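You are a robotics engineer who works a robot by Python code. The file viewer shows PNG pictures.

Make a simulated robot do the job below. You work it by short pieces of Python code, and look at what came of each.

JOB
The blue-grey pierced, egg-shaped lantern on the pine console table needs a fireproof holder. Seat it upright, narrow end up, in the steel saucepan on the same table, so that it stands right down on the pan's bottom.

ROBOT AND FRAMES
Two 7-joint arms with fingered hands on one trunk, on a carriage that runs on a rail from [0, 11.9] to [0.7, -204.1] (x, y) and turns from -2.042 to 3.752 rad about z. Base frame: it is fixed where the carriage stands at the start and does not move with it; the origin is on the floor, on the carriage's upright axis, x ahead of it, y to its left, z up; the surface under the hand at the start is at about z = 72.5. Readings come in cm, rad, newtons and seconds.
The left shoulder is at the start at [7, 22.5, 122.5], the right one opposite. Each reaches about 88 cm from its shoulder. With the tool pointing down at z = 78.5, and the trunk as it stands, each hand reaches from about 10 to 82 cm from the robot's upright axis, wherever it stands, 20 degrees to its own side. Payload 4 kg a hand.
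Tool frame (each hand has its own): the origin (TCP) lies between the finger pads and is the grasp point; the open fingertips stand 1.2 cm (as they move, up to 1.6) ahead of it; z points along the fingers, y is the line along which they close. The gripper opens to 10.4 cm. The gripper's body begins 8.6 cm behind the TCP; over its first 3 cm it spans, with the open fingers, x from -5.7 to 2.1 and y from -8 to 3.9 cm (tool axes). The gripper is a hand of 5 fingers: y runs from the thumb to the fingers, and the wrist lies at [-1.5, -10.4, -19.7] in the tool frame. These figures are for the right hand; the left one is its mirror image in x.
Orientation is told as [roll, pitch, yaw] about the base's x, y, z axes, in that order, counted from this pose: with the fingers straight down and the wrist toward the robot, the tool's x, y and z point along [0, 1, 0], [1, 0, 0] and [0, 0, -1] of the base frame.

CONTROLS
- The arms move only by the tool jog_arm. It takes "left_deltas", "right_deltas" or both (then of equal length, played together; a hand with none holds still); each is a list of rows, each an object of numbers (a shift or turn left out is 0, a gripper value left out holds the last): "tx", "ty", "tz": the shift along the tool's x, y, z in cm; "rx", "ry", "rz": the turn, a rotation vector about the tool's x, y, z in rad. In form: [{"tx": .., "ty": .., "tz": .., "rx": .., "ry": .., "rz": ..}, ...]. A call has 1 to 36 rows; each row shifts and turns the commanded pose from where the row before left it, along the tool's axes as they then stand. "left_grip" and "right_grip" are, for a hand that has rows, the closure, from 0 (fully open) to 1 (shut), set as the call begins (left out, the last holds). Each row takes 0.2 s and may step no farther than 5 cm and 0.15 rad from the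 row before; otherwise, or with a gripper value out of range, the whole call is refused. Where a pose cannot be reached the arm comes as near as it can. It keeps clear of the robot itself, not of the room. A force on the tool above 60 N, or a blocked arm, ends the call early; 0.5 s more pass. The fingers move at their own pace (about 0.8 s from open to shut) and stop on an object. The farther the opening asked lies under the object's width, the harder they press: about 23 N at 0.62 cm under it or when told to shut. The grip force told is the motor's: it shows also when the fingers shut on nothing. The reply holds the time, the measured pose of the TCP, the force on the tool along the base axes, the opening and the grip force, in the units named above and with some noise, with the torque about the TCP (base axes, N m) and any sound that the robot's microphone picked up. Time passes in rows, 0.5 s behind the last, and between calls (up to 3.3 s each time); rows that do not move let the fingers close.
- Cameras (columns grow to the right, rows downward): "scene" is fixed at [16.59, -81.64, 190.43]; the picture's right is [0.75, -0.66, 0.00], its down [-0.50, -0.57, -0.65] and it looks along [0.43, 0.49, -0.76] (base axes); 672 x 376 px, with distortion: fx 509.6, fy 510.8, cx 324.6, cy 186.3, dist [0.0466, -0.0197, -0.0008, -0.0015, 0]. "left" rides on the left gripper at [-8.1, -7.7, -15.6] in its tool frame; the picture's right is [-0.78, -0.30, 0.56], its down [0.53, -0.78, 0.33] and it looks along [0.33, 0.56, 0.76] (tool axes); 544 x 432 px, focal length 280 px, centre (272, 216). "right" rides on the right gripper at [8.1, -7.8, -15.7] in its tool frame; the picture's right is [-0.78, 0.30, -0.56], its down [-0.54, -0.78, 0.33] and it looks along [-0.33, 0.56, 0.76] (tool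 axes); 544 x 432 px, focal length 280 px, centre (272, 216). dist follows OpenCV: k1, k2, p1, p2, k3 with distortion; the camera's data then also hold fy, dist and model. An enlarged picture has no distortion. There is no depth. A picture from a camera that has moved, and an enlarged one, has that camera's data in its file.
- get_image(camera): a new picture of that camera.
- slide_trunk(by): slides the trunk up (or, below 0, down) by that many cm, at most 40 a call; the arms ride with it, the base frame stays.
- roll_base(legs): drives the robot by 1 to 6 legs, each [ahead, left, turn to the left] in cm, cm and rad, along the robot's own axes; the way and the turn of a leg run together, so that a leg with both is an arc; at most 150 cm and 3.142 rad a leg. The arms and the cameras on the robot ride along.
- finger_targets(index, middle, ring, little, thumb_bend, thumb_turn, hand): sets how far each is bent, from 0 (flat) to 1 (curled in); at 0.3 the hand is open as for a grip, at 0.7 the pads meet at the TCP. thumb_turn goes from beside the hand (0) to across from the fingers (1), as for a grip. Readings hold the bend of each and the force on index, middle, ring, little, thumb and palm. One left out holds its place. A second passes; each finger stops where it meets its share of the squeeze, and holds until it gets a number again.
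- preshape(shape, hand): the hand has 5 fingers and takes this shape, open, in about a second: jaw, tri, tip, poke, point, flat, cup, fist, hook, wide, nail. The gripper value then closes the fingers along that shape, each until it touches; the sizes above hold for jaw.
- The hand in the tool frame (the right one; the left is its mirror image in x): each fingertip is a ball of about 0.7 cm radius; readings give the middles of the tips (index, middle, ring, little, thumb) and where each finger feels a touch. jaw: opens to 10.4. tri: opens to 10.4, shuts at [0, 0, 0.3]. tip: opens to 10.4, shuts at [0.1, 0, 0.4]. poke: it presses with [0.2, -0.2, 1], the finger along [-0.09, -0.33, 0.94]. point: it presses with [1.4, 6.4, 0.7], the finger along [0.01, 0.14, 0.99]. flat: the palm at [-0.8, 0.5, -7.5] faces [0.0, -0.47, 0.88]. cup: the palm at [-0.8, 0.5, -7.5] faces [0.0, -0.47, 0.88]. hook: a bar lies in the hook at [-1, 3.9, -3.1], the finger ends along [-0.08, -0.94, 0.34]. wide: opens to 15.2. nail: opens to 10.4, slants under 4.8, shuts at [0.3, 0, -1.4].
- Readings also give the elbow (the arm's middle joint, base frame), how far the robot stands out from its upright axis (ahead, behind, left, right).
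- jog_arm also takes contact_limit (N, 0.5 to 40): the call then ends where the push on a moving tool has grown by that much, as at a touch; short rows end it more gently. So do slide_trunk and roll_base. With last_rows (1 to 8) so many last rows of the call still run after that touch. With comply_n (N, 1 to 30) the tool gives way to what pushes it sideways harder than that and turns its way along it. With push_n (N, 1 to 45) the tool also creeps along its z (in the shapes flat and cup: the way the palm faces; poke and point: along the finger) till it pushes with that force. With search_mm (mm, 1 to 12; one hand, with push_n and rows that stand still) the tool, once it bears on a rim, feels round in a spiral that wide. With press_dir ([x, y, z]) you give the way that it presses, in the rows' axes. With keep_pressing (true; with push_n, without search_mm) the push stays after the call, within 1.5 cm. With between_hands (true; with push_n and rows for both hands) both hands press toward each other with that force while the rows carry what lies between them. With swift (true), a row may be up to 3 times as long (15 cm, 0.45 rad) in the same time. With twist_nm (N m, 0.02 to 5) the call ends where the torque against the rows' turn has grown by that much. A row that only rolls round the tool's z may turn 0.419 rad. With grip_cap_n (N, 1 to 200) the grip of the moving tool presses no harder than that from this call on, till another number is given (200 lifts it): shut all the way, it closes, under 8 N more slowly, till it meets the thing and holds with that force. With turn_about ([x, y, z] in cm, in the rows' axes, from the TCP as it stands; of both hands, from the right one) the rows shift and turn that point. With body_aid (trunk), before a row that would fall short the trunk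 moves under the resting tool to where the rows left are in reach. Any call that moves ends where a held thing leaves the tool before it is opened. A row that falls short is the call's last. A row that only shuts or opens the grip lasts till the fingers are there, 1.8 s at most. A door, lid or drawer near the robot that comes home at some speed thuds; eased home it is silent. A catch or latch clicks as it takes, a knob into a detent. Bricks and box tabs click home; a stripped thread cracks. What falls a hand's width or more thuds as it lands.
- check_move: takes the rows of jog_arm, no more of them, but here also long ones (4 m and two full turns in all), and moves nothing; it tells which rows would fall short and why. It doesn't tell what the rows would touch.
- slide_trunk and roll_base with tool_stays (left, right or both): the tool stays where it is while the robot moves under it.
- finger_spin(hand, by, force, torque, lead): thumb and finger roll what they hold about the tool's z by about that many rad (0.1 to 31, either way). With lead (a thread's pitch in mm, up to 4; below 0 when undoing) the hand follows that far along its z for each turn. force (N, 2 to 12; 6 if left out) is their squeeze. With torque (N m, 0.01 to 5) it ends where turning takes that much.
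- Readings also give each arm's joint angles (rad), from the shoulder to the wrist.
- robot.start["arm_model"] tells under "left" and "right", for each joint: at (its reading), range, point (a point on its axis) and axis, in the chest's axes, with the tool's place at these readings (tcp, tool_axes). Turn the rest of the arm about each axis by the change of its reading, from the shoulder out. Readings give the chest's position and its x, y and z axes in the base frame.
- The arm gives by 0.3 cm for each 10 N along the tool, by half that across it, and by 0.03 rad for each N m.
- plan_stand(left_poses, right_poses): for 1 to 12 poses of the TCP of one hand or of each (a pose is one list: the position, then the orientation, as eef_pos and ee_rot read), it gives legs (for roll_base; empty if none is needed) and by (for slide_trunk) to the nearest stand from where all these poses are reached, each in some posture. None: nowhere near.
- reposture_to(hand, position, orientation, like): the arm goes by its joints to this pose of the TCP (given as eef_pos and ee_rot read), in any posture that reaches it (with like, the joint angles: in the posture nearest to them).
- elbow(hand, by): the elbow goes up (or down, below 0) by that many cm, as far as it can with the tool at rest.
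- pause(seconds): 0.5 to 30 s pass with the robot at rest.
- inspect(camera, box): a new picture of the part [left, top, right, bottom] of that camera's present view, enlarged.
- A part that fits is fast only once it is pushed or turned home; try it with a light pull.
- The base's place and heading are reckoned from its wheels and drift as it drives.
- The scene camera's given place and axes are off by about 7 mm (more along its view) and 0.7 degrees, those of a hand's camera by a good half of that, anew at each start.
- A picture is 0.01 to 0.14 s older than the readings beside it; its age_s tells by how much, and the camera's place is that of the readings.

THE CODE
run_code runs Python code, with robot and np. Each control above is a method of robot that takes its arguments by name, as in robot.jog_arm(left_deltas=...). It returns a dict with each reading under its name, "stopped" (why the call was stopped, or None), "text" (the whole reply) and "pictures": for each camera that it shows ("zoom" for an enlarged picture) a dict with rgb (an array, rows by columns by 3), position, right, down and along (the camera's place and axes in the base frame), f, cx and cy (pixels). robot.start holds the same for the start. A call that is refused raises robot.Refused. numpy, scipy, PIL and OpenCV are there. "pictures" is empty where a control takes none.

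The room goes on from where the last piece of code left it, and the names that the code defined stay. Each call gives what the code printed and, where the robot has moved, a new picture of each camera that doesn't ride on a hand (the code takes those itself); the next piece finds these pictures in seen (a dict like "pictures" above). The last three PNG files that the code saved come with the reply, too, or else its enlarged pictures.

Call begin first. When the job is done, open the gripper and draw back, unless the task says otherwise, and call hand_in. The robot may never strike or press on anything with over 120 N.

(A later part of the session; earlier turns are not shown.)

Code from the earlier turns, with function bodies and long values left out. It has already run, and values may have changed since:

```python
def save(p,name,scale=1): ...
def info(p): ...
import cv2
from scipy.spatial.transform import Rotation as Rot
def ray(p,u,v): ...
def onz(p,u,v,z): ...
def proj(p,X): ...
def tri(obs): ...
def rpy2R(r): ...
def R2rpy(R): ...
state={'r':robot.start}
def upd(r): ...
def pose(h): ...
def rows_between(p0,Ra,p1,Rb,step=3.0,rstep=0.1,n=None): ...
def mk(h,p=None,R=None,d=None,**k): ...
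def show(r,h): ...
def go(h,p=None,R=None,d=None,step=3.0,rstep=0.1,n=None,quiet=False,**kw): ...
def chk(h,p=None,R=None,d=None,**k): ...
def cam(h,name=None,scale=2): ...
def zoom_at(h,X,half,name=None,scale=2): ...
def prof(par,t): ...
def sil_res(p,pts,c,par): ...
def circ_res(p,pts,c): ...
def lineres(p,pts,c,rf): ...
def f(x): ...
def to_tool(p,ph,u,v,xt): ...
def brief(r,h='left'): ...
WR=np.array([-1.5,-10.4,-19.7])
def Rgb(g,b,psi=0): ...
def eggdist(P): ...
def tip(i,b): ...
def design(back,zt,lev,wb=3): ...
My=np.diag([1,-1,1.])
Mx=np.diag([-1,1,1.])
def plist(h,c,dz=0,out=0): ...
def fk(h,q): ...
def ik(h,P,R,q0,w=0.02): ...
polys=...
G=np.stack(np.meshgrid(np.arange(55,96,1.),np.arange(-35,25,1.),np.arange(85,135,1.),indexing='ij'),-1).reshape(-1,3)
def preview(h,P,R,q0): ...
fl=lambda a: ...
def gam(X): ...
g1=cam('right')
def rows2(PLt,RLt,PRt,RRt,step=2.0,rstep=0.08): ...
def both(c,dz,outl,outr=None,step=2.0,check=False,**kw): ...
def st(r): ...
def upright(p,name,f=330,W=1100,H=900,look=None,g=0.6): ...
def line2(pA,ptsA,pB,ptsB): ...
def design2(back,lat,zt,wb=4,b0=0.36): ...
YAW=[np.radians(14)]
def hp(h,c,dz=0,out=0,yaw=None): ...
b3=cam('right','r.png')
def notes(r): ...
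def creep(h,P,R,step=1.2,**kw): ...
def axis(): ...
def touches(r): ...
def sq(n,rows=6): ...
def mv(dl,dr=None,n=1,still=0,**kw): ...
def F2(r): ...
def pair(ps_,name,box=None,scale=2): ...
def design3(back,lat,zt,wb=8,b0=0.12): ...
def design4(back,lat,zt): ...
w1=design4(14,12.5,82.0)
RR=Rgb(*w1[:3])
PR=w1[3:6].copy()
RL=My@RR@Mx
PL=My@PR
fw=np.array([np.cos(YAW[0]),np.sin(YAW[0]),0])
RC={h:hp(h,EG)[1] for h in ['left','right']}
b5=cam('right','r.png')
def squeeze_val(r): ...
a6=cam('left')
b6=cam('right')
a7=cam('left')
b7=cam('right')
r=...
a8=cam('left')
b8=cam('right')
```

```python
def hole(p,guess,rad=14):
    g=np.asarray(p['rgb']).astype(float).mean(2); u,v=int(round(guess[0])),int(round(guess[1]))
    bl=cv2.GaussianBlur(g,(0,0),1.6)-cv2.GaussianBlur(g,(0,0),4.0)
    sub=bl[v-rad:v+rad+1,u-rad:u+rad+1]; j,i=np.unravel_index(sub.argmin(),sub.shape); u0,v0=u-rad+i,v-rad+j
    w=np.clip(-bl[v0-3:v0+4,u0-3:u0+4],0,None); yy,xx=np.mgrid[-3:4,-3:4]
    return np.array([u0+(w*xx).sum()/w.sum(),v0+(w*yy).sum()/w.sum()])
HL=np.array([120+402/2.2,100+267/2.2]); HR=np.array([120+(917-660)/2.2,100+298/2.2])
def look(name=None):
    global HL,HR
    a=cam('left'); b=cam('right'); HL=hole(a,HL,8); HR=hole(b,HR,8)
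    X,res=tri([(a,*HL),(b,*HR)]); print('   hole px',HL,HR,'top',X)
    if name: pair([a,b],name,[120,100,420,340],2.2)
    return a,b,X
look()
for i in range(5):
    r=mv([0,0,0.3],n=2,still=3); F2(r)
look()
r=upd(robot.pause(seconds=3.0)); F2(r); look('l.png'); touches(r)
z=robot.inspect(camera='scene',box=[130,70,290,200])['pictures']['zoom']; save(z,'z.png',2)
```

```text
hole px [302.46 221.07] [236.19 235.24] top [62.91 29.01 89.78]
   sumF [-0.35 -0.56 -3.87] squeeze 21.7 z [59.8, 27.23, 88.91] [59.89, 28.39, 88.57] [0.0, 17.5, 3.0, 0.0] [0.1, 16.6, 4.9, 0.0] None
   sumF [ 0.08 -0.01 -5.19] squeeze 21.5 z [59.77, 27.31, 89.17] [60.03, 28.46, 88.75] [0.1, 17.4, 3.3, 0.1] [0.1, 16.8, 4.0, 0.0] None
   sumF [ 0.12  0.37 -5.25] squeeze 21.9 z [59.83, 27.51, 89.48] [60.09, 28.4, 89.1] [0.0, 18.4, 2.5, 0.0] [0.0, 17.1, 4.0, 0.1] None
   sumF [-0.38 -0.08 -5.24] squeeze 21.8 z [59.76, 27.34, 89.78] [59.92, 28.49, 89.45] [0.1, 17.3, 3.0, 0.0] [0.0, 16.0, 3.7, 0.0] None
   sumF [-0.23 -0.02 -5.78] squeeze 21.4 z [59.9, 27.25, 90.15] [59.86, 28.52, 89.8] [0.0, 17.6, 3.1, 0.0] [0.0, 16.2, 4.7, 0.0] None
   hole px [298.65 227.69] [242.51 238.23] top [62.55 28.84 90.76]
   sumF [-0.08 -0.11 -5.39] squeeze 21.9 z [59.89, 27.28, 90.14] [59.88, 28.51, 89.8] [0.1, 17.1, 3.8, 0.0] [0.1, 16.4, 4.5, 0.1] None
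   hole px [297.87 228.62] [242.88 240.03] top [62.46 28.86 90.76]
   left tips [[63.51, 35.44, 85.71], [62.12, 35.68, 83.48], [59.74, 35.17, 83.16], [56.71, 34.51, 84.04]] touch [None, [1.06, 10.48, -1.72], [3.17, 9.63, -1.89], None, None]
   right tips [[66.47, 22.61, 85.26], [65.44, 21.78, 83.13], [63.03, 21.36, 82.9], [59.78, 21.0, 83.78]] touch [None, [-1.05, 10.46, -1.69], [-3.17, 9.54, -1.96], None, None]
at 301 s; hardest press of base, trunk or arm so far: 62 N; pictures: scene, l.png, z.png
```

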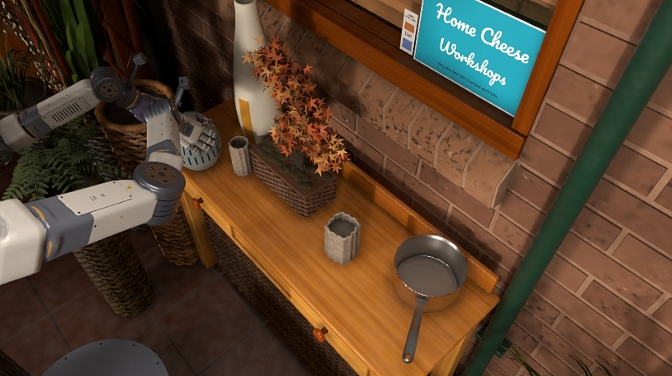

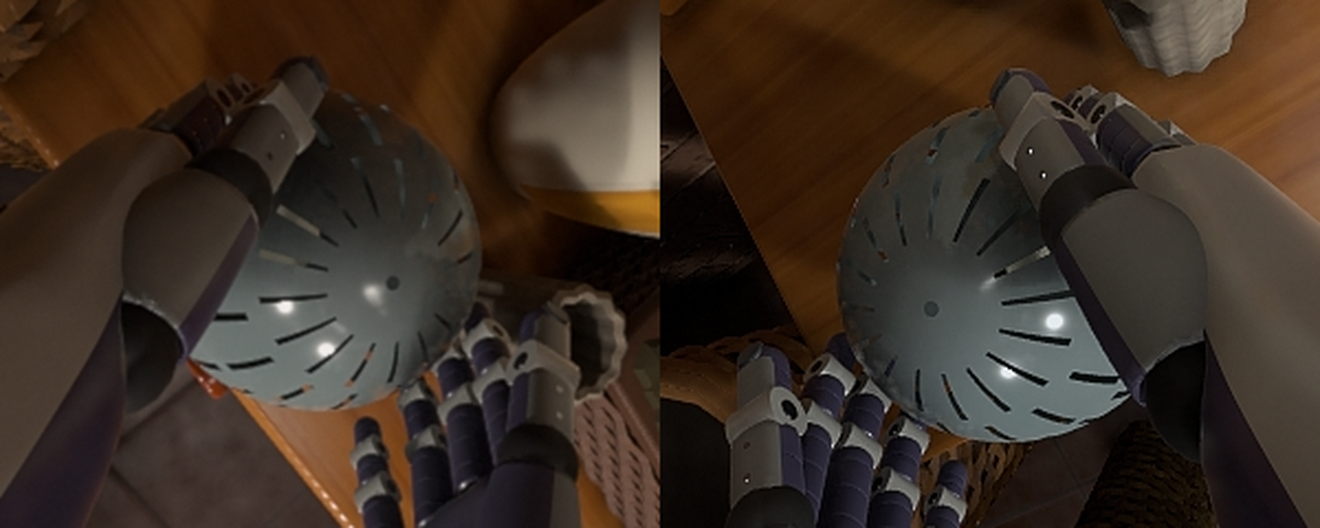

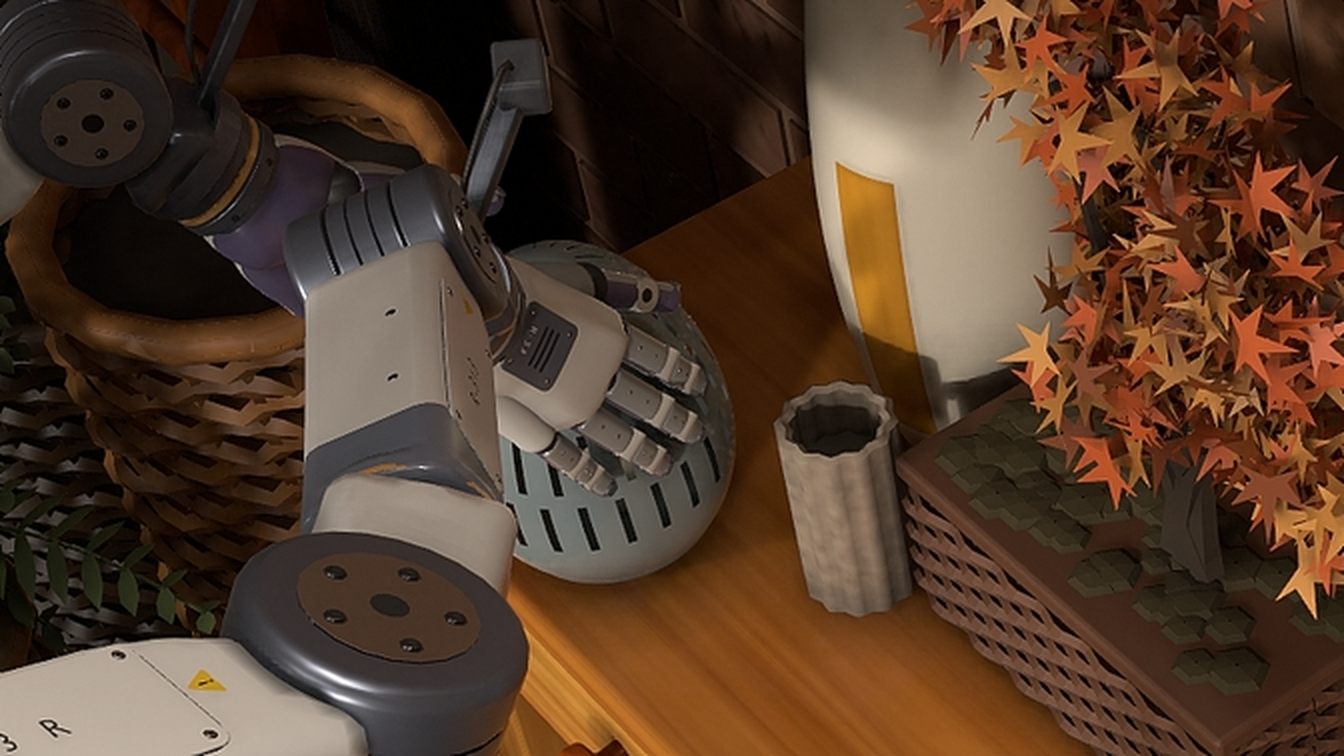

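```python
r=mv([0,0,-1.5],n=10,still=3); F2(r)
r=mv(axis()*2.7,-axis()*2.7,n=12,still=2); F2(r); touches(r)
def turn(th_l,th_r,pl,pr,dl=(0,0,0),dr=(0,0,0),n=2,still=1,**kw):
    rows={}
    for h,th,pt,d in [('left',th_l,pl,dl),('right',th_r,pr,dr)]:
        Z=Rot.from_euler('z',th).as_matrix()
        arm=-np.array(pt,float)          # pivot -> commanded TCP, base axes
        rows[h]=[]; Rc=RC[h].copy(); dZ=Rot.from_euler('z',th/n).as_matrix()
        for i in range(n):
            new=dZ@arm; t=Rc.T@(new-arm+np.array(d,float)/n); rv=Rc.T@np.array([0,0,th/n])
            rows[h].append(dict(tx=float(t[0]),ty=float(t[1]),tz=float(t[2]),rx=float(rv[0]),ry=float(rv[1]),rz=float(rv[2])))
            arm=new; Rc=dZ@Rc
        rows[h]+=[{}]*still
    r=upd(robot.jog_arm(left_deltas=rows['left'],right_deltas=rows['right'],**kw))
    for h,th in [('left',th_l),('right',th_r)]: RC[h]=Rot.from_euler('z',th).as_matrix()@RC[h]
    return r
for h in ['left','right']: print(h,np.degrees(Rot.from_matrix(pose(h)[1]@RC[h].T).as_rotvec()))
th=np.radians(3.0)
r=turn(th,-th,RC['left']@np.array([1.13,10.65,-2.0]),RC['right']@np.array([-1.16,10.6,-2.0]),dl=-fw*0.15,dr=-fw*0.35,still=2); F2(r); touches(r)
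a,b,X=look()
for h in ['left','right']:
    P,R=pose(h); print(h,[np.round([(P+R@np.array(t)-X)@fw,(P+R@np.array(t)-X)@axis(),(P+R@np.array(t))[2]],2).tolist() for t in r[h+'_fingertips'][:3]])
```

```text
sumF [3.28 0.86 2.01] squeeze 21.3 z [59.79, 27.26, 88.83] [60.07, 28.48, 88.48] [0.4, 18.7, 1.8, 0.0] [0.0, 16.0, 5.1, 0.0] None
   sumF [ 0.04 -1.35 -0.52] squeeze 5.5 z [59.23, 28.69, 89.08] [59.81, 27.1, 88.87] [0.0, 3.7, 0.0, 0.0] [0.1, 4.7, 0.1, 0.0] None
   left tips [[63.17, 36.54, 84.38], [61.91, 35.89, 82.24], [59.46, 36.31, 81.86], [56.37, 35.76, 82.65]] touch [None, [1.13, 9.94, -0.86], None, None, None]
   right tips [[66.55, 21.58, 84.08], [65.12, 21.54, 82.06], [62.97, 20.27, 81.51], [59.91, 19.85, 82.53]] touch [None, [-1.14, 9.89, -1.1], None, None, None]
left [ 0.8  -0.06  0.44]
right [-0.71 -0.46 -0.53]
   sumF [ 1.02 -1.07  0.75] squeeze 1.2 z [59.66, 28.36, 88.85] [59.49, 27.65, 88.91] [0.0, 0.0, 0.0, 0.0] [0.0, 0.8, 0.0, 0.1] None
   left tips [[63.25, 36.35, 84.1], [61.91, 36.25, 81.82], [59.57, 35.92, 81.57], [56.51, 35.24, 82.35]] touch None
   right tips [[65.98, 21.91, 84.03], [64.76, 21.4, 81.94], [62.34, 20.76, 81.48], [59.26, 20.46, 82.51]] touch [None, [-1.12, 10.19, -1.37], None, None, None]
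   hole px [298.05 235.78] [250.53 236.31] top [62.47 28.55 87.67]
left [[2.39, 7.47, 84.1], [1.05, 7.65, 81.82], [-1.3, 7.82, 81.57]]
right [[2.05, -7.22, 84.03], [0.75, -7.46, 81.94], [-1.75, -7.59, 81.48]]
at 309 s; hardest press of base, trunk or arm so far: 62 N; pictures: scene
```

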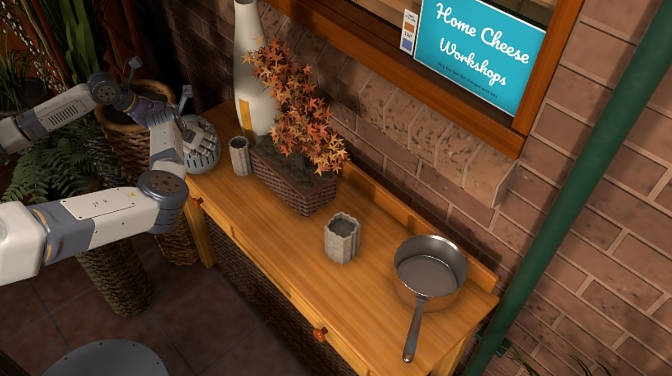

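```python
r=upd(robot.pause(seconds=2.0)); F2(r); print(r['left_bend'],r['right_bend'])
a=cam('left'); b=cam('right'); pair([a,b],'l.png',[120,100,420,340],2.2)
HL=hole(a,[308,226],8); HR=hole(b,[231,238],8); a,b,X=look()
for h in ['left','right']:
    P,R=pose(h); print(h,[np.round([(P+R@np.array(t)-X)@fw,(P+R@np.array(t)-X)@axis(),(P+R@np.array(t))[2]],2).tolist() for t in r[h+'_fingertips'][:3]])
```

```text
sumF [ 0.17 -0.27  0.31] squeeze 0.3 z [59.65, 28.39, 88.87] [59.46, 27.66, 88.91] [0.0, 0.0, 0.1, 0.1] [0.1, 0.3, 0.0, 0.1] None
[0.0, 0.0, 0.0, 0.0, 0.32, 0.0] [0.0, 0.0, 0.0, 0.02, 0.7, 0.0]
   hole px [309.77 235.69] [228.5  240.97] top [62.53 29.02 89.86]
left [[2.23, 7.05, 84.12], [0.89, 7.23, 81.84], [-1.46, 7.4, 81.59]]
right [[1.87, -7.65, 84.02], [0.65, -7.95, 81.78], [-1.93, -8.01, 81.47]]
at 311 s; hardest press of base, trunk or arm so far: 62 N; pictures: scene, l.png
```

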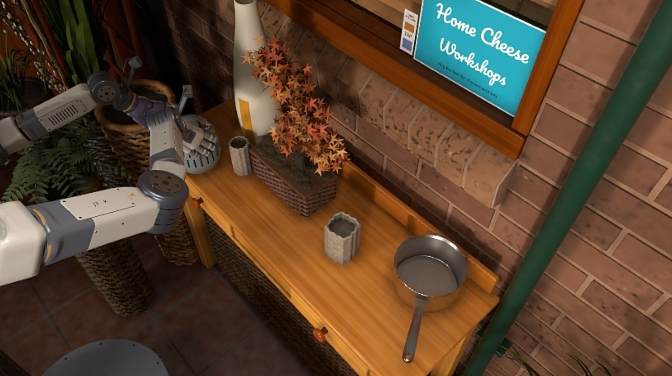

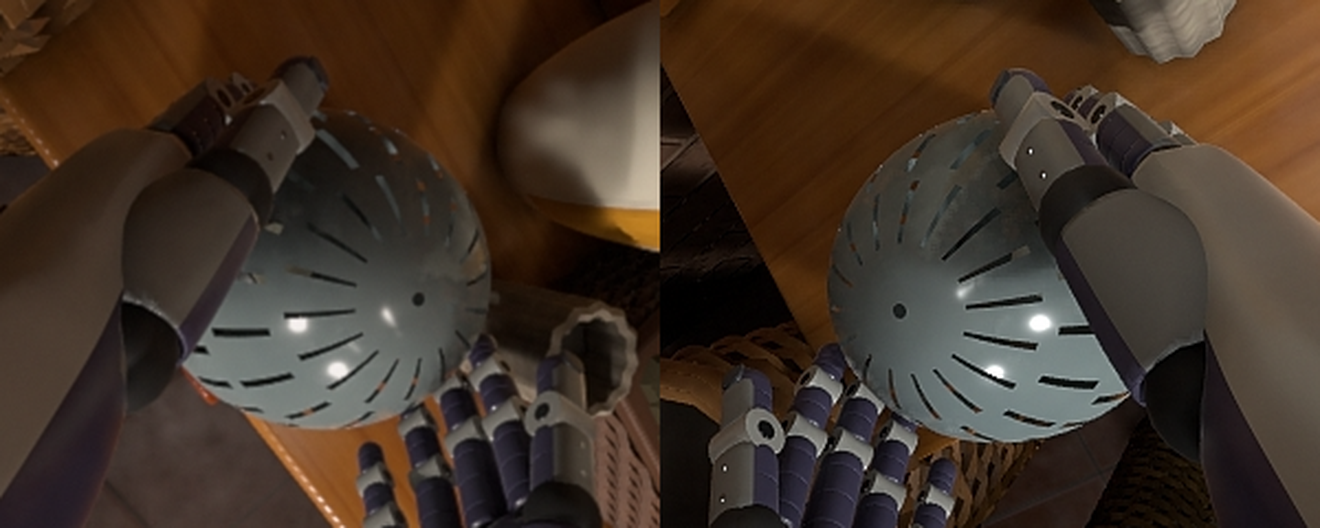

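```python
r=mv(-fw*0.3-axis()*0.2,-fw*0.1,n=1,still=1); F2(r)
r=mv(-axis()*1.6,axis()*1.6,n=8,still=2); F2(r)
for i in range(8):
    s_,sm=squeeze_val(r)
    if s_>23 or abs(sm[0])>3.5 or r['stopped']: break
    r=mv(-axis()*0.25,axis()*0.25,n=1,still=2); F2(r)
def look(name=None,guess=None,rad=6):
    global HL,HR
    a=cam('left'); b=cam('right')
    if guess is not None: HL=proj(a,guess)[0]; HR=proj(b,guess)[0]
    HL=hole(a,HL,rad); HR=hole(b,HR,rad)
    X,res=tri([(a,*HL),(b,*HR)])
    m=(pose('left')[0]+pose('right')[0])/2
    print('   hole px',HL,HR,'top',X,'rel',X-m)
    if name: pair([a,b],name,[120,100,420,340],2.2)
    return a,b,X
a,b,X=look(guess=X)
r=mv([0,0,1.6],n=10,still=3); F2(r); a,b,X=look(guess=X+[0,0,1.2])
for i in range(2):
    r=upd(robot.pause(seconds=5.0)); F2(r); a,b,X=look('l.png')
touches(r)
```

```text
sumF [ 0.2  0.6 -0.9] squeeze -1.1 z [59.4, 28.08, 88.93] [59.44, 27.56, 88.98] [0.1, 0.0, 0.0, 0.0] [0.1, 0.0, 0.1, 0.0] None
   sumF [-1.83 -0.6   1.  ] squeeze 9.7 z [59.63, 27.2, 88.7] [59.5, 28.52, 88.58] [0.3, 5.3, 4.9, 0.0] [0.9, 5.6, 4.8, 0.0] None
   sumF [-1.66  0.43  0.8 ] squeeze 13.2 z [59.71, 27.26, 88.65] [59.7, 28.33, 88.7] [0.2, 8.5, 5.2, 0.0] [0.7, 7.6, 5.6, 0.0] None
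   sumF [-1.73  0.22 -0.35] squeeze 16.3 z [59.73, 27.27, 88.7] [59.64, 28.56, 88.58] [0.0, 11.4, 5.5, 0.1] [0.0, 8.6, 7.6, 0.0] None
   sumF [-1.68  0.75  0.49] squeeze 18.4 z [59.77, 27.24, 88.7] [59.77, 28.63, 88.49] [0.1, 12.4, 6.3, 0.0] [0.0, 10.1, 8.1, 0.0] None
   sumF [-0.92  0.32 -0.92] squeeze 21.0 z [59.85, 27.16, 88.6] [59.75, 28.54, 88.5] [0.0, 14.2, 6.5, 0.0] [0.1, 12.1, 8.7, 0.0] None
   sumF [-1.98 -0.45 -0.76] squeeze 23.7 z [60.02, 27.03, 88.56] [59.81, 28.67, 88.46] [0.2, 15.4, 7.8, 0.0] [0.1, 13.2, 10.8, 0.1] None
   hole px [300.87 222.43] [238.85 235.77] top [62.59 28.86 89.92] rel [2.67 1.01 1.41]
   sumF [ 0.33 -0.1  -5.48] squeeze 26.1 z [59.92, 27.09, 90.12] [60.05, 28.61, 89.82] [0.0, 17.7, 7.5, 0.1] [0.0, 15.4, 10.0, 0.0] None
   hole px [302.82 225.55] [239.8  235.75] top [62.81 28.56 91.14] rel [2.83 0.71 1.17]
   sumF [-0.05 -0.03 -5.37] squeeze 25.8 z [59.91, 27.07, 90.12] [60.04, 28.62, 89.83] [0.0, 17.3, 7.6, 0.1] [0.1, 15.9, 9.7, 0.0] None
   hole px [301.86 226.27] [241.13 236.48] top [62.73 28.53 91.12] rel [2.76 0.69 1.15]
   sumF [ 0.   -0.02 -5.42] squeeze 25.6 z [60.08, 27.02, 90.21] [60.03, 28.65, 89.83] [0.1, 17.7, 7.1, 0.1] [0.0, 15.9, 9.1, 0.0] None
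   hole px [301.79 226.79] [241.2  236.38] top [62.7  28.52 91.17] rel [2.64 0.68 1.15]
   left tips [[63.23, 35.43, 85.8], [61.92, 35.62, 83.71], [59.63, 35.11, 83.21], [56.58, 34.18, 84.21]] touch [None, [1.08, 10.46, -1.62], [3.15, 9.62, -2.08], None, None]
   right tips [[66.28, 22.28, 85.41], [65.19, 21.75, 83.31], [62.75, 21.25, 82.87], [59.47, 21.05, 83.86]] touch [None, [-1.16, 10.39, -1.71], [-3.18, 9.62, -1.98], None, None]
at 332 s; hardest press of base, trunk or arm so far: 62 N; pictures: scene, l.png
```

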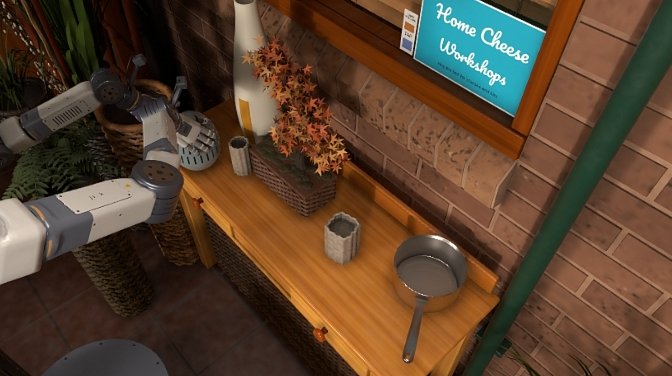

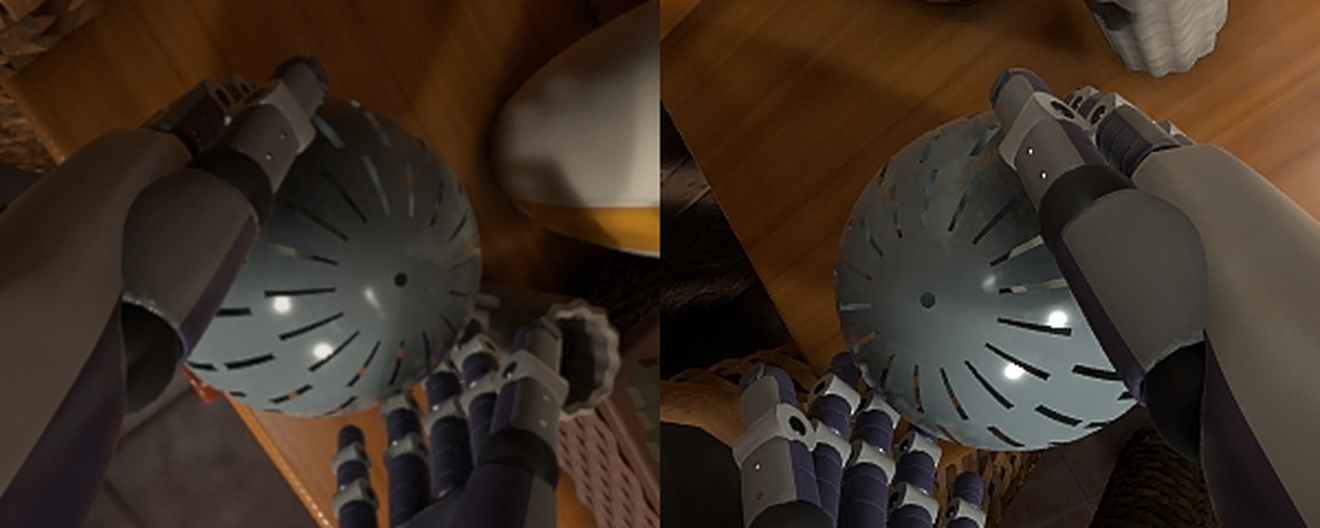

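```python
r=mv([0,0,-0.7],n=4,still=2); F2(r)
r=upd(robot.roll_base(legs=[[0,-2,0]])); F2(r); st(r)
r=upd(robot.pause(seconds=1.0)); F2(r)
a,b,X=look('l.png')
```

```text
sumF [ 0.03 -0.11 -5.91] squeeze 25.4 z [59.98, 27.17, 89.56] [59.94, 28.66, 89.15] [0.0, 17.2, 7.5, 0.1] [0.1, 16.0, 8.8, 0.1] None
   sumF [ 0.1 -0.1 -5.1] squeeze 25.2 z [60.1, 24.92, 89.44] [59.94, 26.43, 89.13] [0.0, 17.9, 6.6, 0.0] [0.0, 16.6, 8.2, 0.0] None
t 335.1 stopped None base [-0.02, 1.8, -0.001] chest [0.03, 1.96, 129.59]
  left [60.1, 24.92, 89.44] [-0.803, 0.717, 1.104] F [-5.6, 24.5, -1.6] M [1.53, 0.41, 0.75] ff [0.0, 17.9, 6.6, 0.0, 0.1, 0.0] bend [0.0, 0.0, 0.0, 0.0, 0.32, 0.0]
  right [59.94, 26.43, 89.13] [0.796, 0.722, -0.692] F [5.7, -24.6, -3.5] M [-1.46, -0.24, -0.69] ff [0.0, 16.6, 8.2, 0.0, 0.1, 0.1] bend [0.0, 0.0, 0.0, 0.03, 0.7, 0.0]
   sumF [ 0.32 -0.03 -5.72] squeeze 13.8 z [59.86, 25.58, 89.43] [60.38, 25.69, 88.86] [0.0, 9.3, 0.0, 0.0] [0.0, 9.0, 0.4, 0.1] None
   hole px [304.88 220.16] [247.32 234.02] top [63.56 26.55 87.79] rel [ 3.44  0.91 -1.35]
at 336 s; hardest press of base, trunk or arm so far: 62 N; pictures: scene, l.png
```

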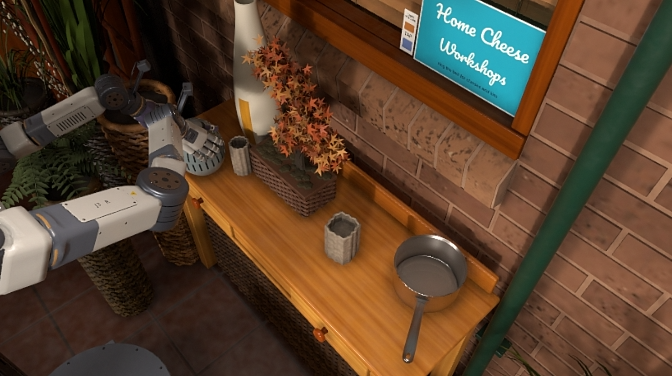

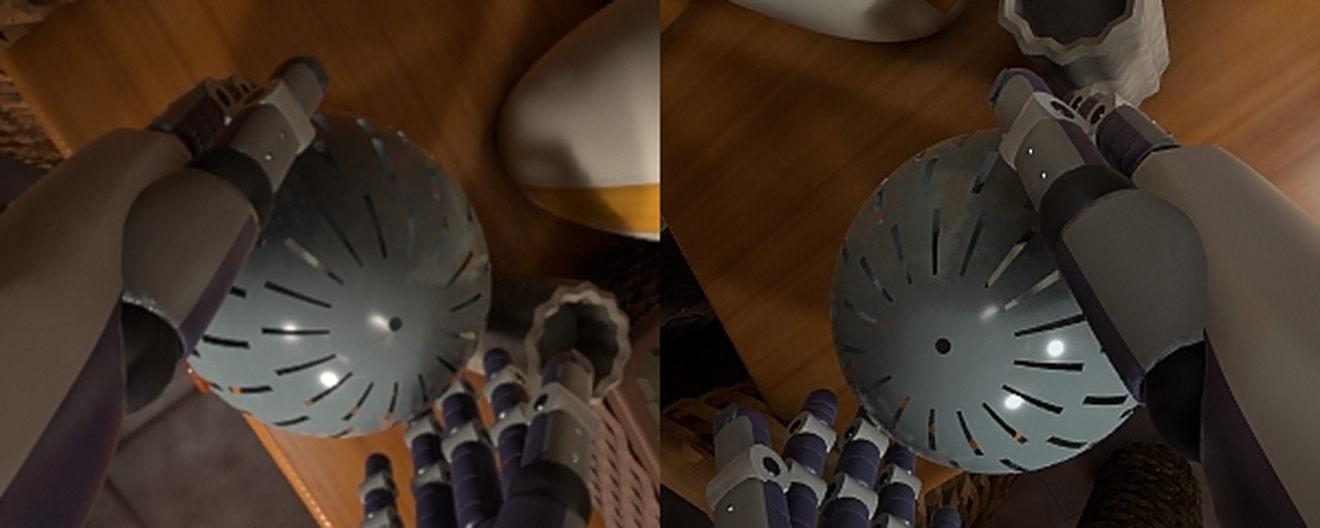

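```python
RC={h:None for h in RC}
for h in RC: RC[h]=pose(h)[1]
for i in range(6):
    r=mv([0,0,-0.15],n=1,still=2); F2(r)
    if squeeze_val(r)[1][2]>-1.0: break
r=mv(axis()*1.8,-axis()*1.8,n=12,still=2); F2(r)
r=upd(robot.pause(seconds=2.0)); F2(r); st(r); touches(r)
a,b,X=look('l.png',guess=[62.7,26.5,89.9],rad=12)
```

```text
sumF [ 0.28  0.51 -3.6 ] squeeze 6.3 z [59.88, 25.27, 89.27] [60.26, 26.08, 88.78] [0.0, 4.9, 0.0, 0.0] [0.1, 4.5, 0.2, 0.0] None
   sumF [ 0.6  -0.73  0.71] squeeze 3.1 z [59.92, 25.09, 89.23] [60.03, 26.2, 88.8] [0.0, 1.9, 0.1, 0.1] [0.0, 3.2, 0.1, 0.0] None
   sumF [ 0.16  0.   -0.11] squeeze -0.1 z [59.57, 26.78, 89.3] [60.24, 24.77, 88.75] [0.1, 0.0, 0.1, 0.0] [0.0, 0.0, 0.1, 0.0] None
   sumF [-0.34  0.01  0.11] squeeze 0.1 z [59.56, 26.76, 89.3] [60.24, 24.76, 88.75] [0.0, 0.0, 0.1, 0.0] [0.0, 0.0, 0.0, 0.1] None
t 343.8 stopped None base [-0.02, 1.8, -0.001] chest [-0.02, 1.95, 129.55]
  left [59.56, 26.76, 89.3] [-0.803, 0.717, 1.106] F [-0.13, 0.09, 0.1] M [0.01, 0.01, 0.03] ff [0.0, 0.0, 0.1, 0.0, 0.0, 0.0] bend [0.0, 0.01, 0.0, 0.0, 0.32, 0.0]
  right [60.24, 24.76, 88.75] [0.795, 0.719, -0.691] F [-0.21, -0.08, 0.01] M [0.0, -0.01, 0.02] ff [0.0, 0.0, 0.0, 0.1, 0.1, 0.1] bend [0.0, 0.01, 0.0, 0.02, 0.7, 0.0]
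   left tips [[62.68, 35.17, 84.87], [61.35, 35.29, 82.88], [59.05, 34.7, 82.42], [56.04, 33.9, 83.29]] touch None
   right tips [[66.5, 18.41, 84.33], [65.12, 18.27, 82.21], [63.17, 17.29, 81.86], [59.71, 17.17, 82.78]] touch None
   hole px [313.01 243.6 ] [228.16 254.93] top [62.51 26.58 89.79] rel [2.61 0.82 0.77]
at 344 s; hardest press of base, trunk or arm so far: 62 N; pictures: scene, l.png
```

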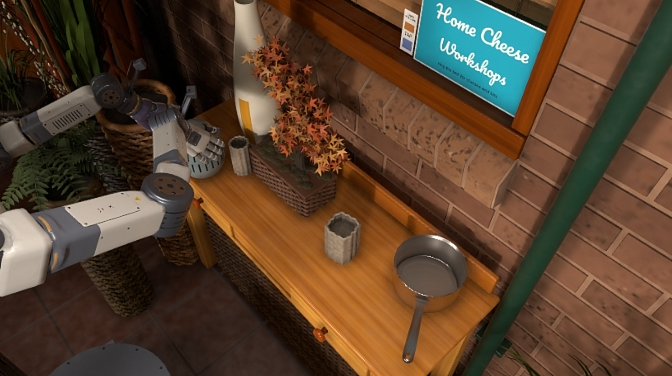

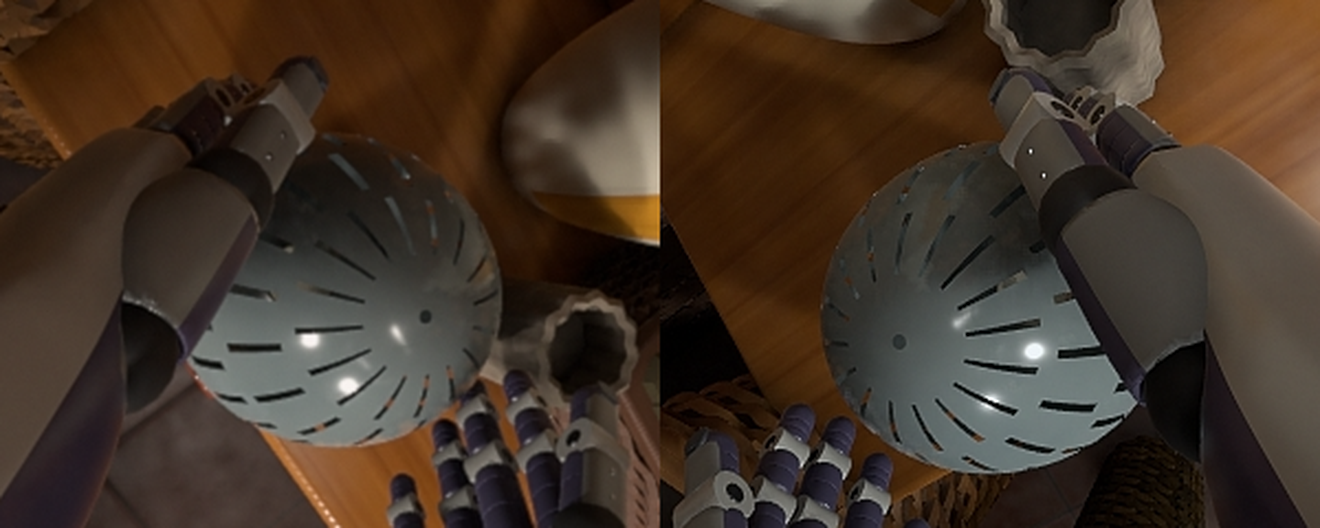

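```python
polys+= [(g1,np.array([(-400,450),(0,390),(40,375),(72,362),(78,318),(140,288),(215,273),(260,258),(312,248),(373,197),(388,140),(355,70),(365,0),(365,-500),(-400,-500)])/2)]
keep=np.ones(len(G),bool)
for p,poly in polys:
    m=np.zeros((1200,1200),np.uint8); cv2.fillPoly(m,[np.round(poly+300).astype(np.int32)],1)
    uv=np.round(proj(p,G)+300).astype(int); ok=(uv>=0).all(1)&(uv<1200).all(1)
    k=np.zeros(len(G),bool); k[ok]=m[uv[ok,1],uv[ok,0]]>0; keep&=k
F=G[keep]
for z in range(92,124,4):
    s=F[(F[:,2]>=z)&(F[:,2]<z+4)]
    if len(s): print(z,'xmin',s[s[:,0].argmin()],'ymin',s[s[:,1].argmin()])
TIPM=np.array([-1.16,10.62,-2.0])
def setdesign(x,extra=3.0,zt=81.85):
    global RR,PR,RL,PL
    RR=Rot.from_euler('z',-np.radians(extra)).as_matrix()@Rgb(*x[:3])
    PR=np.array([0.58,-7.3,zt])-RR@TIPM; RL=My@RR@Mx; PL=My@PR
    print('wrist',PR+RR@WR,'ring',PR+RR@np.array([-3.28,9.75,-2.36]))
setdesign(w1)
def setyaw(y):
    global fw
    YAW[0]=y; fw=np.array([np.cos(y),np.sin(y),0])
def grasp(X,target=23.0):
    global RC
    c=(X-axis()*0.36)[:2]
    r=both(c,0,0.5,step=0.5); r=both(c,0,0.45,step=0.5); notes(r)
    RC={h:hp(h,c)[1] for h in ['left','right']}
    for h in RC: RC[h]=pose(h)[1]
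    r=mv(-axis()*1.9,axis()*1.9,n=10,still=2); F2(r)
    for i in range(8):
        s_,sm=squeeze_val(r)
        if s_>target or abs(sm[0])>4 or abs(sm[1])>4 or r['stopped']: break
        d=0.25 if s_>target-5 else 0.45
        r=mv(-axis()*d,axis()*d,n=2,still=2)
    F2(r); return r
r=grasp(X)
a,b,X=look('l.png',guess=X,rad=8)
def rowsmv(d,n):
    return [[dict(zip(['tx','ty','tz'],map(float,RC[h].T@(np.array(d,float)/n))))]*n for h in ['left','right']]
def chkpath(ds):
    L_=[];R_=[]
    for d in ds:
        n=int(np.ceil(np.linalg.norm(d)/3)); l,r_2=rowsmv(d,n); L_+=l; R_+=r_2
    print(robot.check_move(left_deltas=L_,right_deltas=R_)['text'])
chkpath([[0,0,2.2],[-3,0,0],[0,-20,0],[3.5,-6,0],[0,-9,0],[0,0,-2.2]])
```

```text
92 xmin [73. -6. 95.] ymin [ 84. -14.  95.]
96 xmin [68. -9. 99.] ymin [ 75. -21.  99.]
100 xmin [ 65. -11. 103.] ymin [ 69. -23. 103.]
104 xmin [ 63. -15. 107.] ymin [ 66. -23. 106.]
108 xmin [ 61. -18. 111.] ymin [ 66. -22. 108.]
112 xmin [ 60. -20. 113.] ymin [ 60. -20. 113.]
116 xmin [ 66.  -8. 116.] ymin [ 66.  -8. 116.]
120 xmin [ 66.  -2. 122.] ymin [ 67.  -4. 120.]
wrist [-14.33 -11.36 104.58] ring [-1.71 -7.28 81.47]
   sumF [-0.17 -1.62  1.15] squeeze 13.0 z [59.8, 24.99, 88.66] [59.72, 26.09, 88.62] [0.0, 5.7, 7.6, 0.0] [0.1, 8.0, 6.4, 0.1] None
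   sumF [-1.77  0.79 -0.54] squeeze 25.2 z [60.0, 24.82, 88.69] [59.87, 26.42, 88.41] [0.0, 16.6, 10.0, 0.1] [0.0, 14.3, 10.5, 0.1] None
   hole px [297.9  223.69] [239.43 238.85] top [62.61 26.6  89.73] rel [2.68 0.98 1.18]
every row is in reach
left fingertips at the last pose, as now bent (base frame): [[64.3, -4.1, 84.1], [63.0, -3.9, 81.8], [60.6, -4.4, 81.5], [57.5, -5.2, 82.3], [64.3, -4.4, 89.4]]
right fingertips at the last pose, as now bent (base frame): [[66.0, -12.6, 83.9], [65.0, -13.2, 81.8], [62.5, -13.8, 81.4], [59.3, -13.9, 82.3], [65.9, -12.3, 89.3]]
at 353 s; hardest press of base, trunk or arm so far: 62 N; pictures: scene, l.png
```

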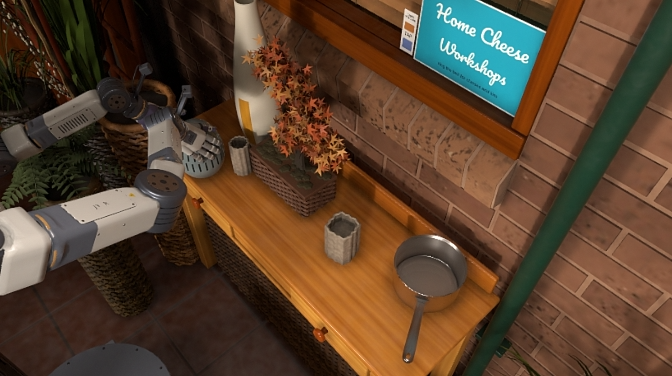

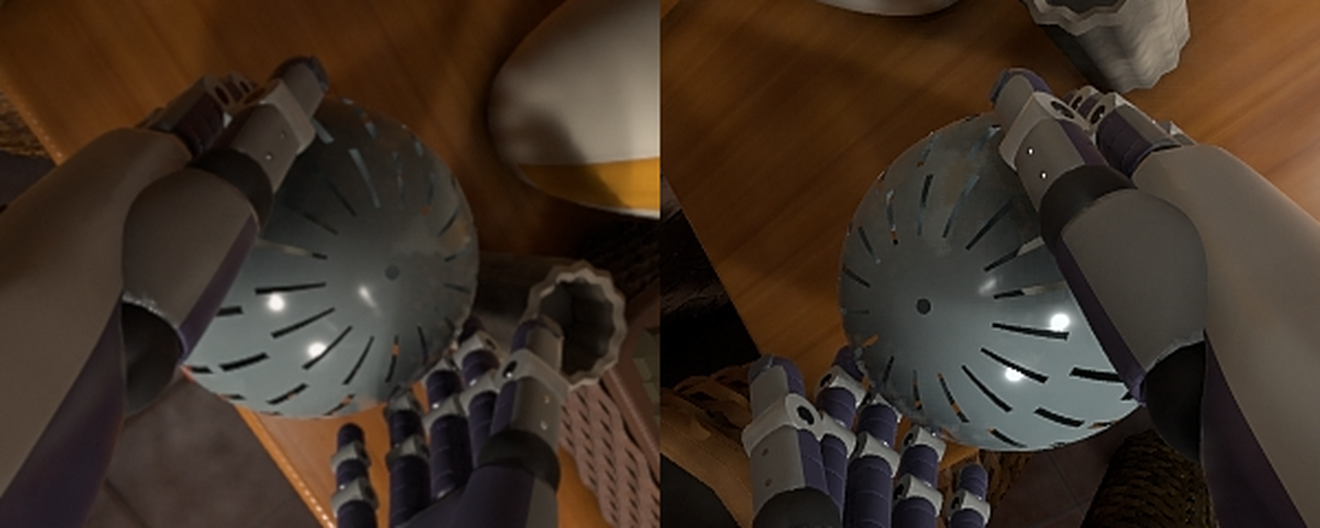

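```python
print('vase front',[onz(b5,u/2,v/2,83.8) for u,v in [(640,215),(680,222),(720,205),(750,170)]],[onz(b5,u/2,v/2,72.5) for u,v in [(690,271),(720,268),(750,245)]])
print('grey pot front',[onz(b3,u/2,v/2,72.5) for u,v in [(736,196),(772,235),(806,228),(858,178)]])
r=mv([0,0,2.2],n=12,still=2); F2(r)
a,b,X=look(guess=X+[0,0,1.8])
r=mv([59.3-X[0],0,0],n=12,still=2); F2(r)
a,b,X=look('l.png')
```

```text
vase front [array([69.12, 19.17, 83.8 ]), array([68.02, 18.  , 83.8 ]), array([67.75, 16.51, 83.8 ]), array([68.26, 15.09, 83.8 ])] [array([68.61, 18.84, 72.5 ]), array([67.88, 17.36, 72.5 ]), array([68.15, 15.46, 72.5 ])]
grey pot front [array([ 73.87, -21.76,  72.5 ]), array([ 69.57, -22.87,  72.5 ]), array([ 68.94, -25.27,  72.5 ]), array([ 70.91, -30.1 ,  72.5 ])]
   sumF [ 0.61 -0.11 -5.43] squeeze 27.7 z [59.96, 24.8, 90.82] [60.01, 26.25, 90.16] [0.1, 16.7, 10.4, 0.0] [0.0, 15.6, 11.1, 0.0] None
   hole px [299.23 227.84] [240.58 237.98] top [62.61 26.3  91.81] rel [2.62 0.78 1.32]
   sumF [-0.05  0.37 -5.37] squeeze 27.7 z [56.69, 24.8, 90.9] [56.73, 26.34, 90.31] [0.0, 16.6, 10.3, 0.0] [0.1, 15.3, 11.5, 0.0] None
   hole px [299.19 227.7 ] [241.25 238.05] top [59.37 26.27 91.85] rel [2.66 0.7  1.24]
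at 359 s; hardest press of base, trunk or arm so far: 62 N; pictures: scene, l.png
```

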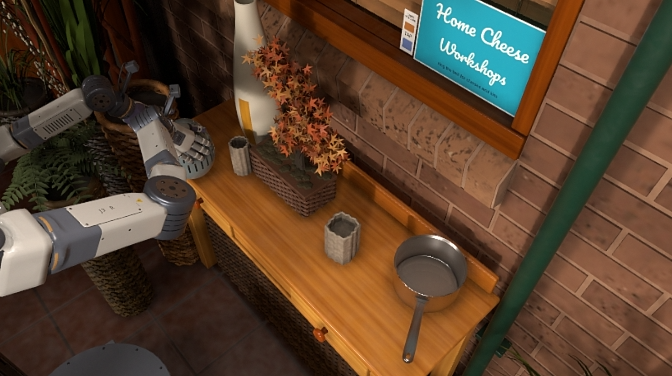

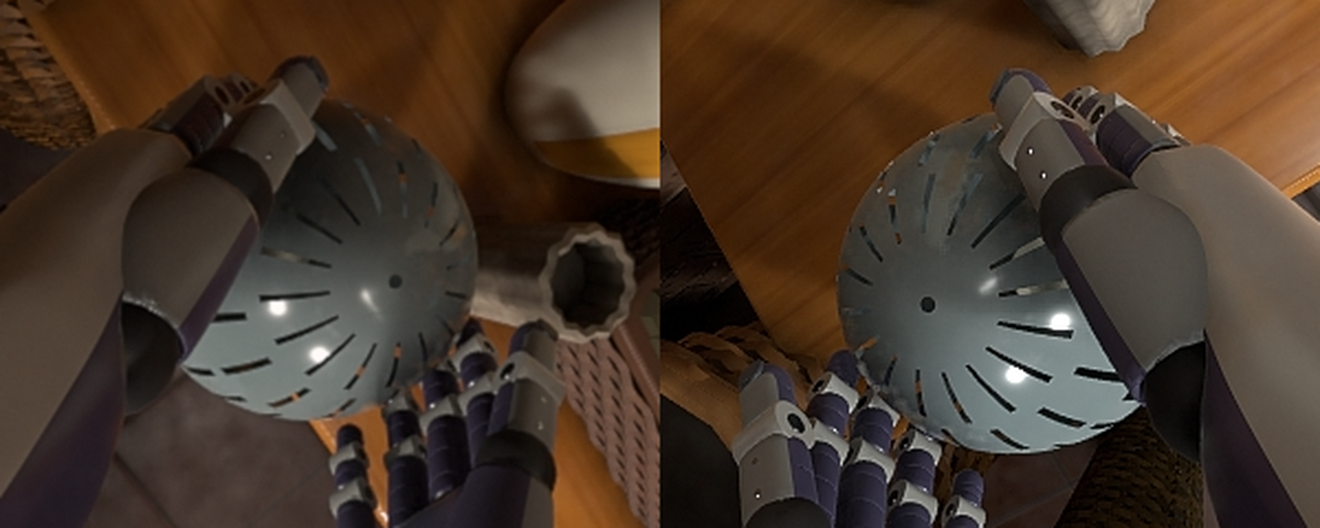

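```python
def carry(d,seg=4.0,v=0.5):
    d=np.array(d,float); k=int(np.ceil(np.linalg.norm(d)/seg))
    for i in range(k):
        r=mv(d/k,n=int(np.ceil(np.linalg.norm(d/k)/v)),still=2); F2(r)
        s_,sm=squeeze_val(r)
        if r['stopped'] or 'leant' in r['text'] or 'reach' in r['text'] or s_<20 or s_>34 or np.hypot(*sm[:2])>2.0 or sm[2]>-3.8:
            print('HALT'); return False
    return True
ok=carry([0,-12,0]); print(state['r']['left_elbow'])
a,b,X=look('l.png')
if ok: ok=carry([0,-8,0])
if ok: ok=carry([3.6,-6.5,0])
a,b,X=look('r.png'); st(state['r']); print(state['r']['left_elbow'],state['r']['right_elbow'])
```

```text
sumF [ 0.02  0.09 -5.13] squeeze 27.8 z [56.73, 20.87, 90.74] [56.64, 22.34, 90.26] [0.0, 17.3, 9.9, 0.0] [0.0, 15.3, 11.5, 0.0] None
   sumF [-0.05 -0.07 -5.17] squeeze 28.5 z [56.77, 16.76, 90.99] [56.66, 18.33, 90.45] [0.0, 17.8, 10.4, 0.0] [0.0, 15.7, 12.3, 0.0] None
   sumF [-0.01  0.09 -4.81] squeeze 28.8 z [56.98, 12.88, 90.89] [56.71, 14.4, 90.34] [0.0, 17.5, 11.0, 0.0] [0.0, 15.9, 12.2, 0.0] None
[15.54, 32.3, 97.45]
   hole px [296.21 228.57] [241.01 239.16] top [59.25 14.56 92.  ] rel [2.4  0.92 1.38]
   sumF [-0.06 -0.38 -4.96] squeeze 29.1 z [56.86, 8.86, 90.77] [56.71, 10.38, 90.49] [0.0, 17.9, 11.0, 0.0] [0.0, 17.3, 11.1, 0.1] None
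   sumF [-0.45 -0.81 -5.54] squeeze 28.9 z [56.89, 4.85, 90.9] [56.55, 6.43, 90.6] [0.1, 16.9, 11.8, 0.0] [0.0, 16.8, 11.5, 0.0] None
   sumF [-0.23  0.13 -5.47] squeeze 28.7 z [58.77, 1.63, 90.7] [58.44, 3.03, 90.66] [0.0, 16.1, 11.9, 0.0] [0.0, 16.5, 11.4, 0.0] None
   sumF [ 0.26 -0.07 -4.41] squeeze 28.0 z [60.48, -1.61, 90.65] [60.27, -0.26, 90.64] [0.0, 16.3, 11.5, 0.0] [0.1, 15.6, 11.7, 0.1] None
   hole px [295.21 226.94] [239.69 240.78] top [62.83  0.26 92.02] rel [2.45 1.19 1.37]
t 376.0 stopped None base [-0.02, 1.79, -0.001] chest [0.08, 2.03, 129.52]
  left [60.48, -1.61, 90.65] [-0.794, 0.719, 1.105] F [-5.7, 27.38, -1.93] M [1.65, 0.43, 0.71] ff [0.0, 16.3, 11.5, 0.0, 0.0, 0.0] bend [0.0, 0.0, 0.0, 0.0, 0.32, 0.0]
  right [60.27, -0.26, 90.64] [0.797, 0.727, -0.691] F [5.96, -27.45, -2.48] M [-1.7, -0.29, -0.71] ff [0.1, 15.6, 11.7, 0.1, 0.1, 0.1] bend [0.0, 0.0, 0.0, 0.03, 0.7, 0.0]
[24.16, 26.73, 100.1] [32.61, -37.4, 115.47]
at 376 s; hardest press of base, trunk or arm so far: 62 N; pictures: scene, l.png, r.png
```

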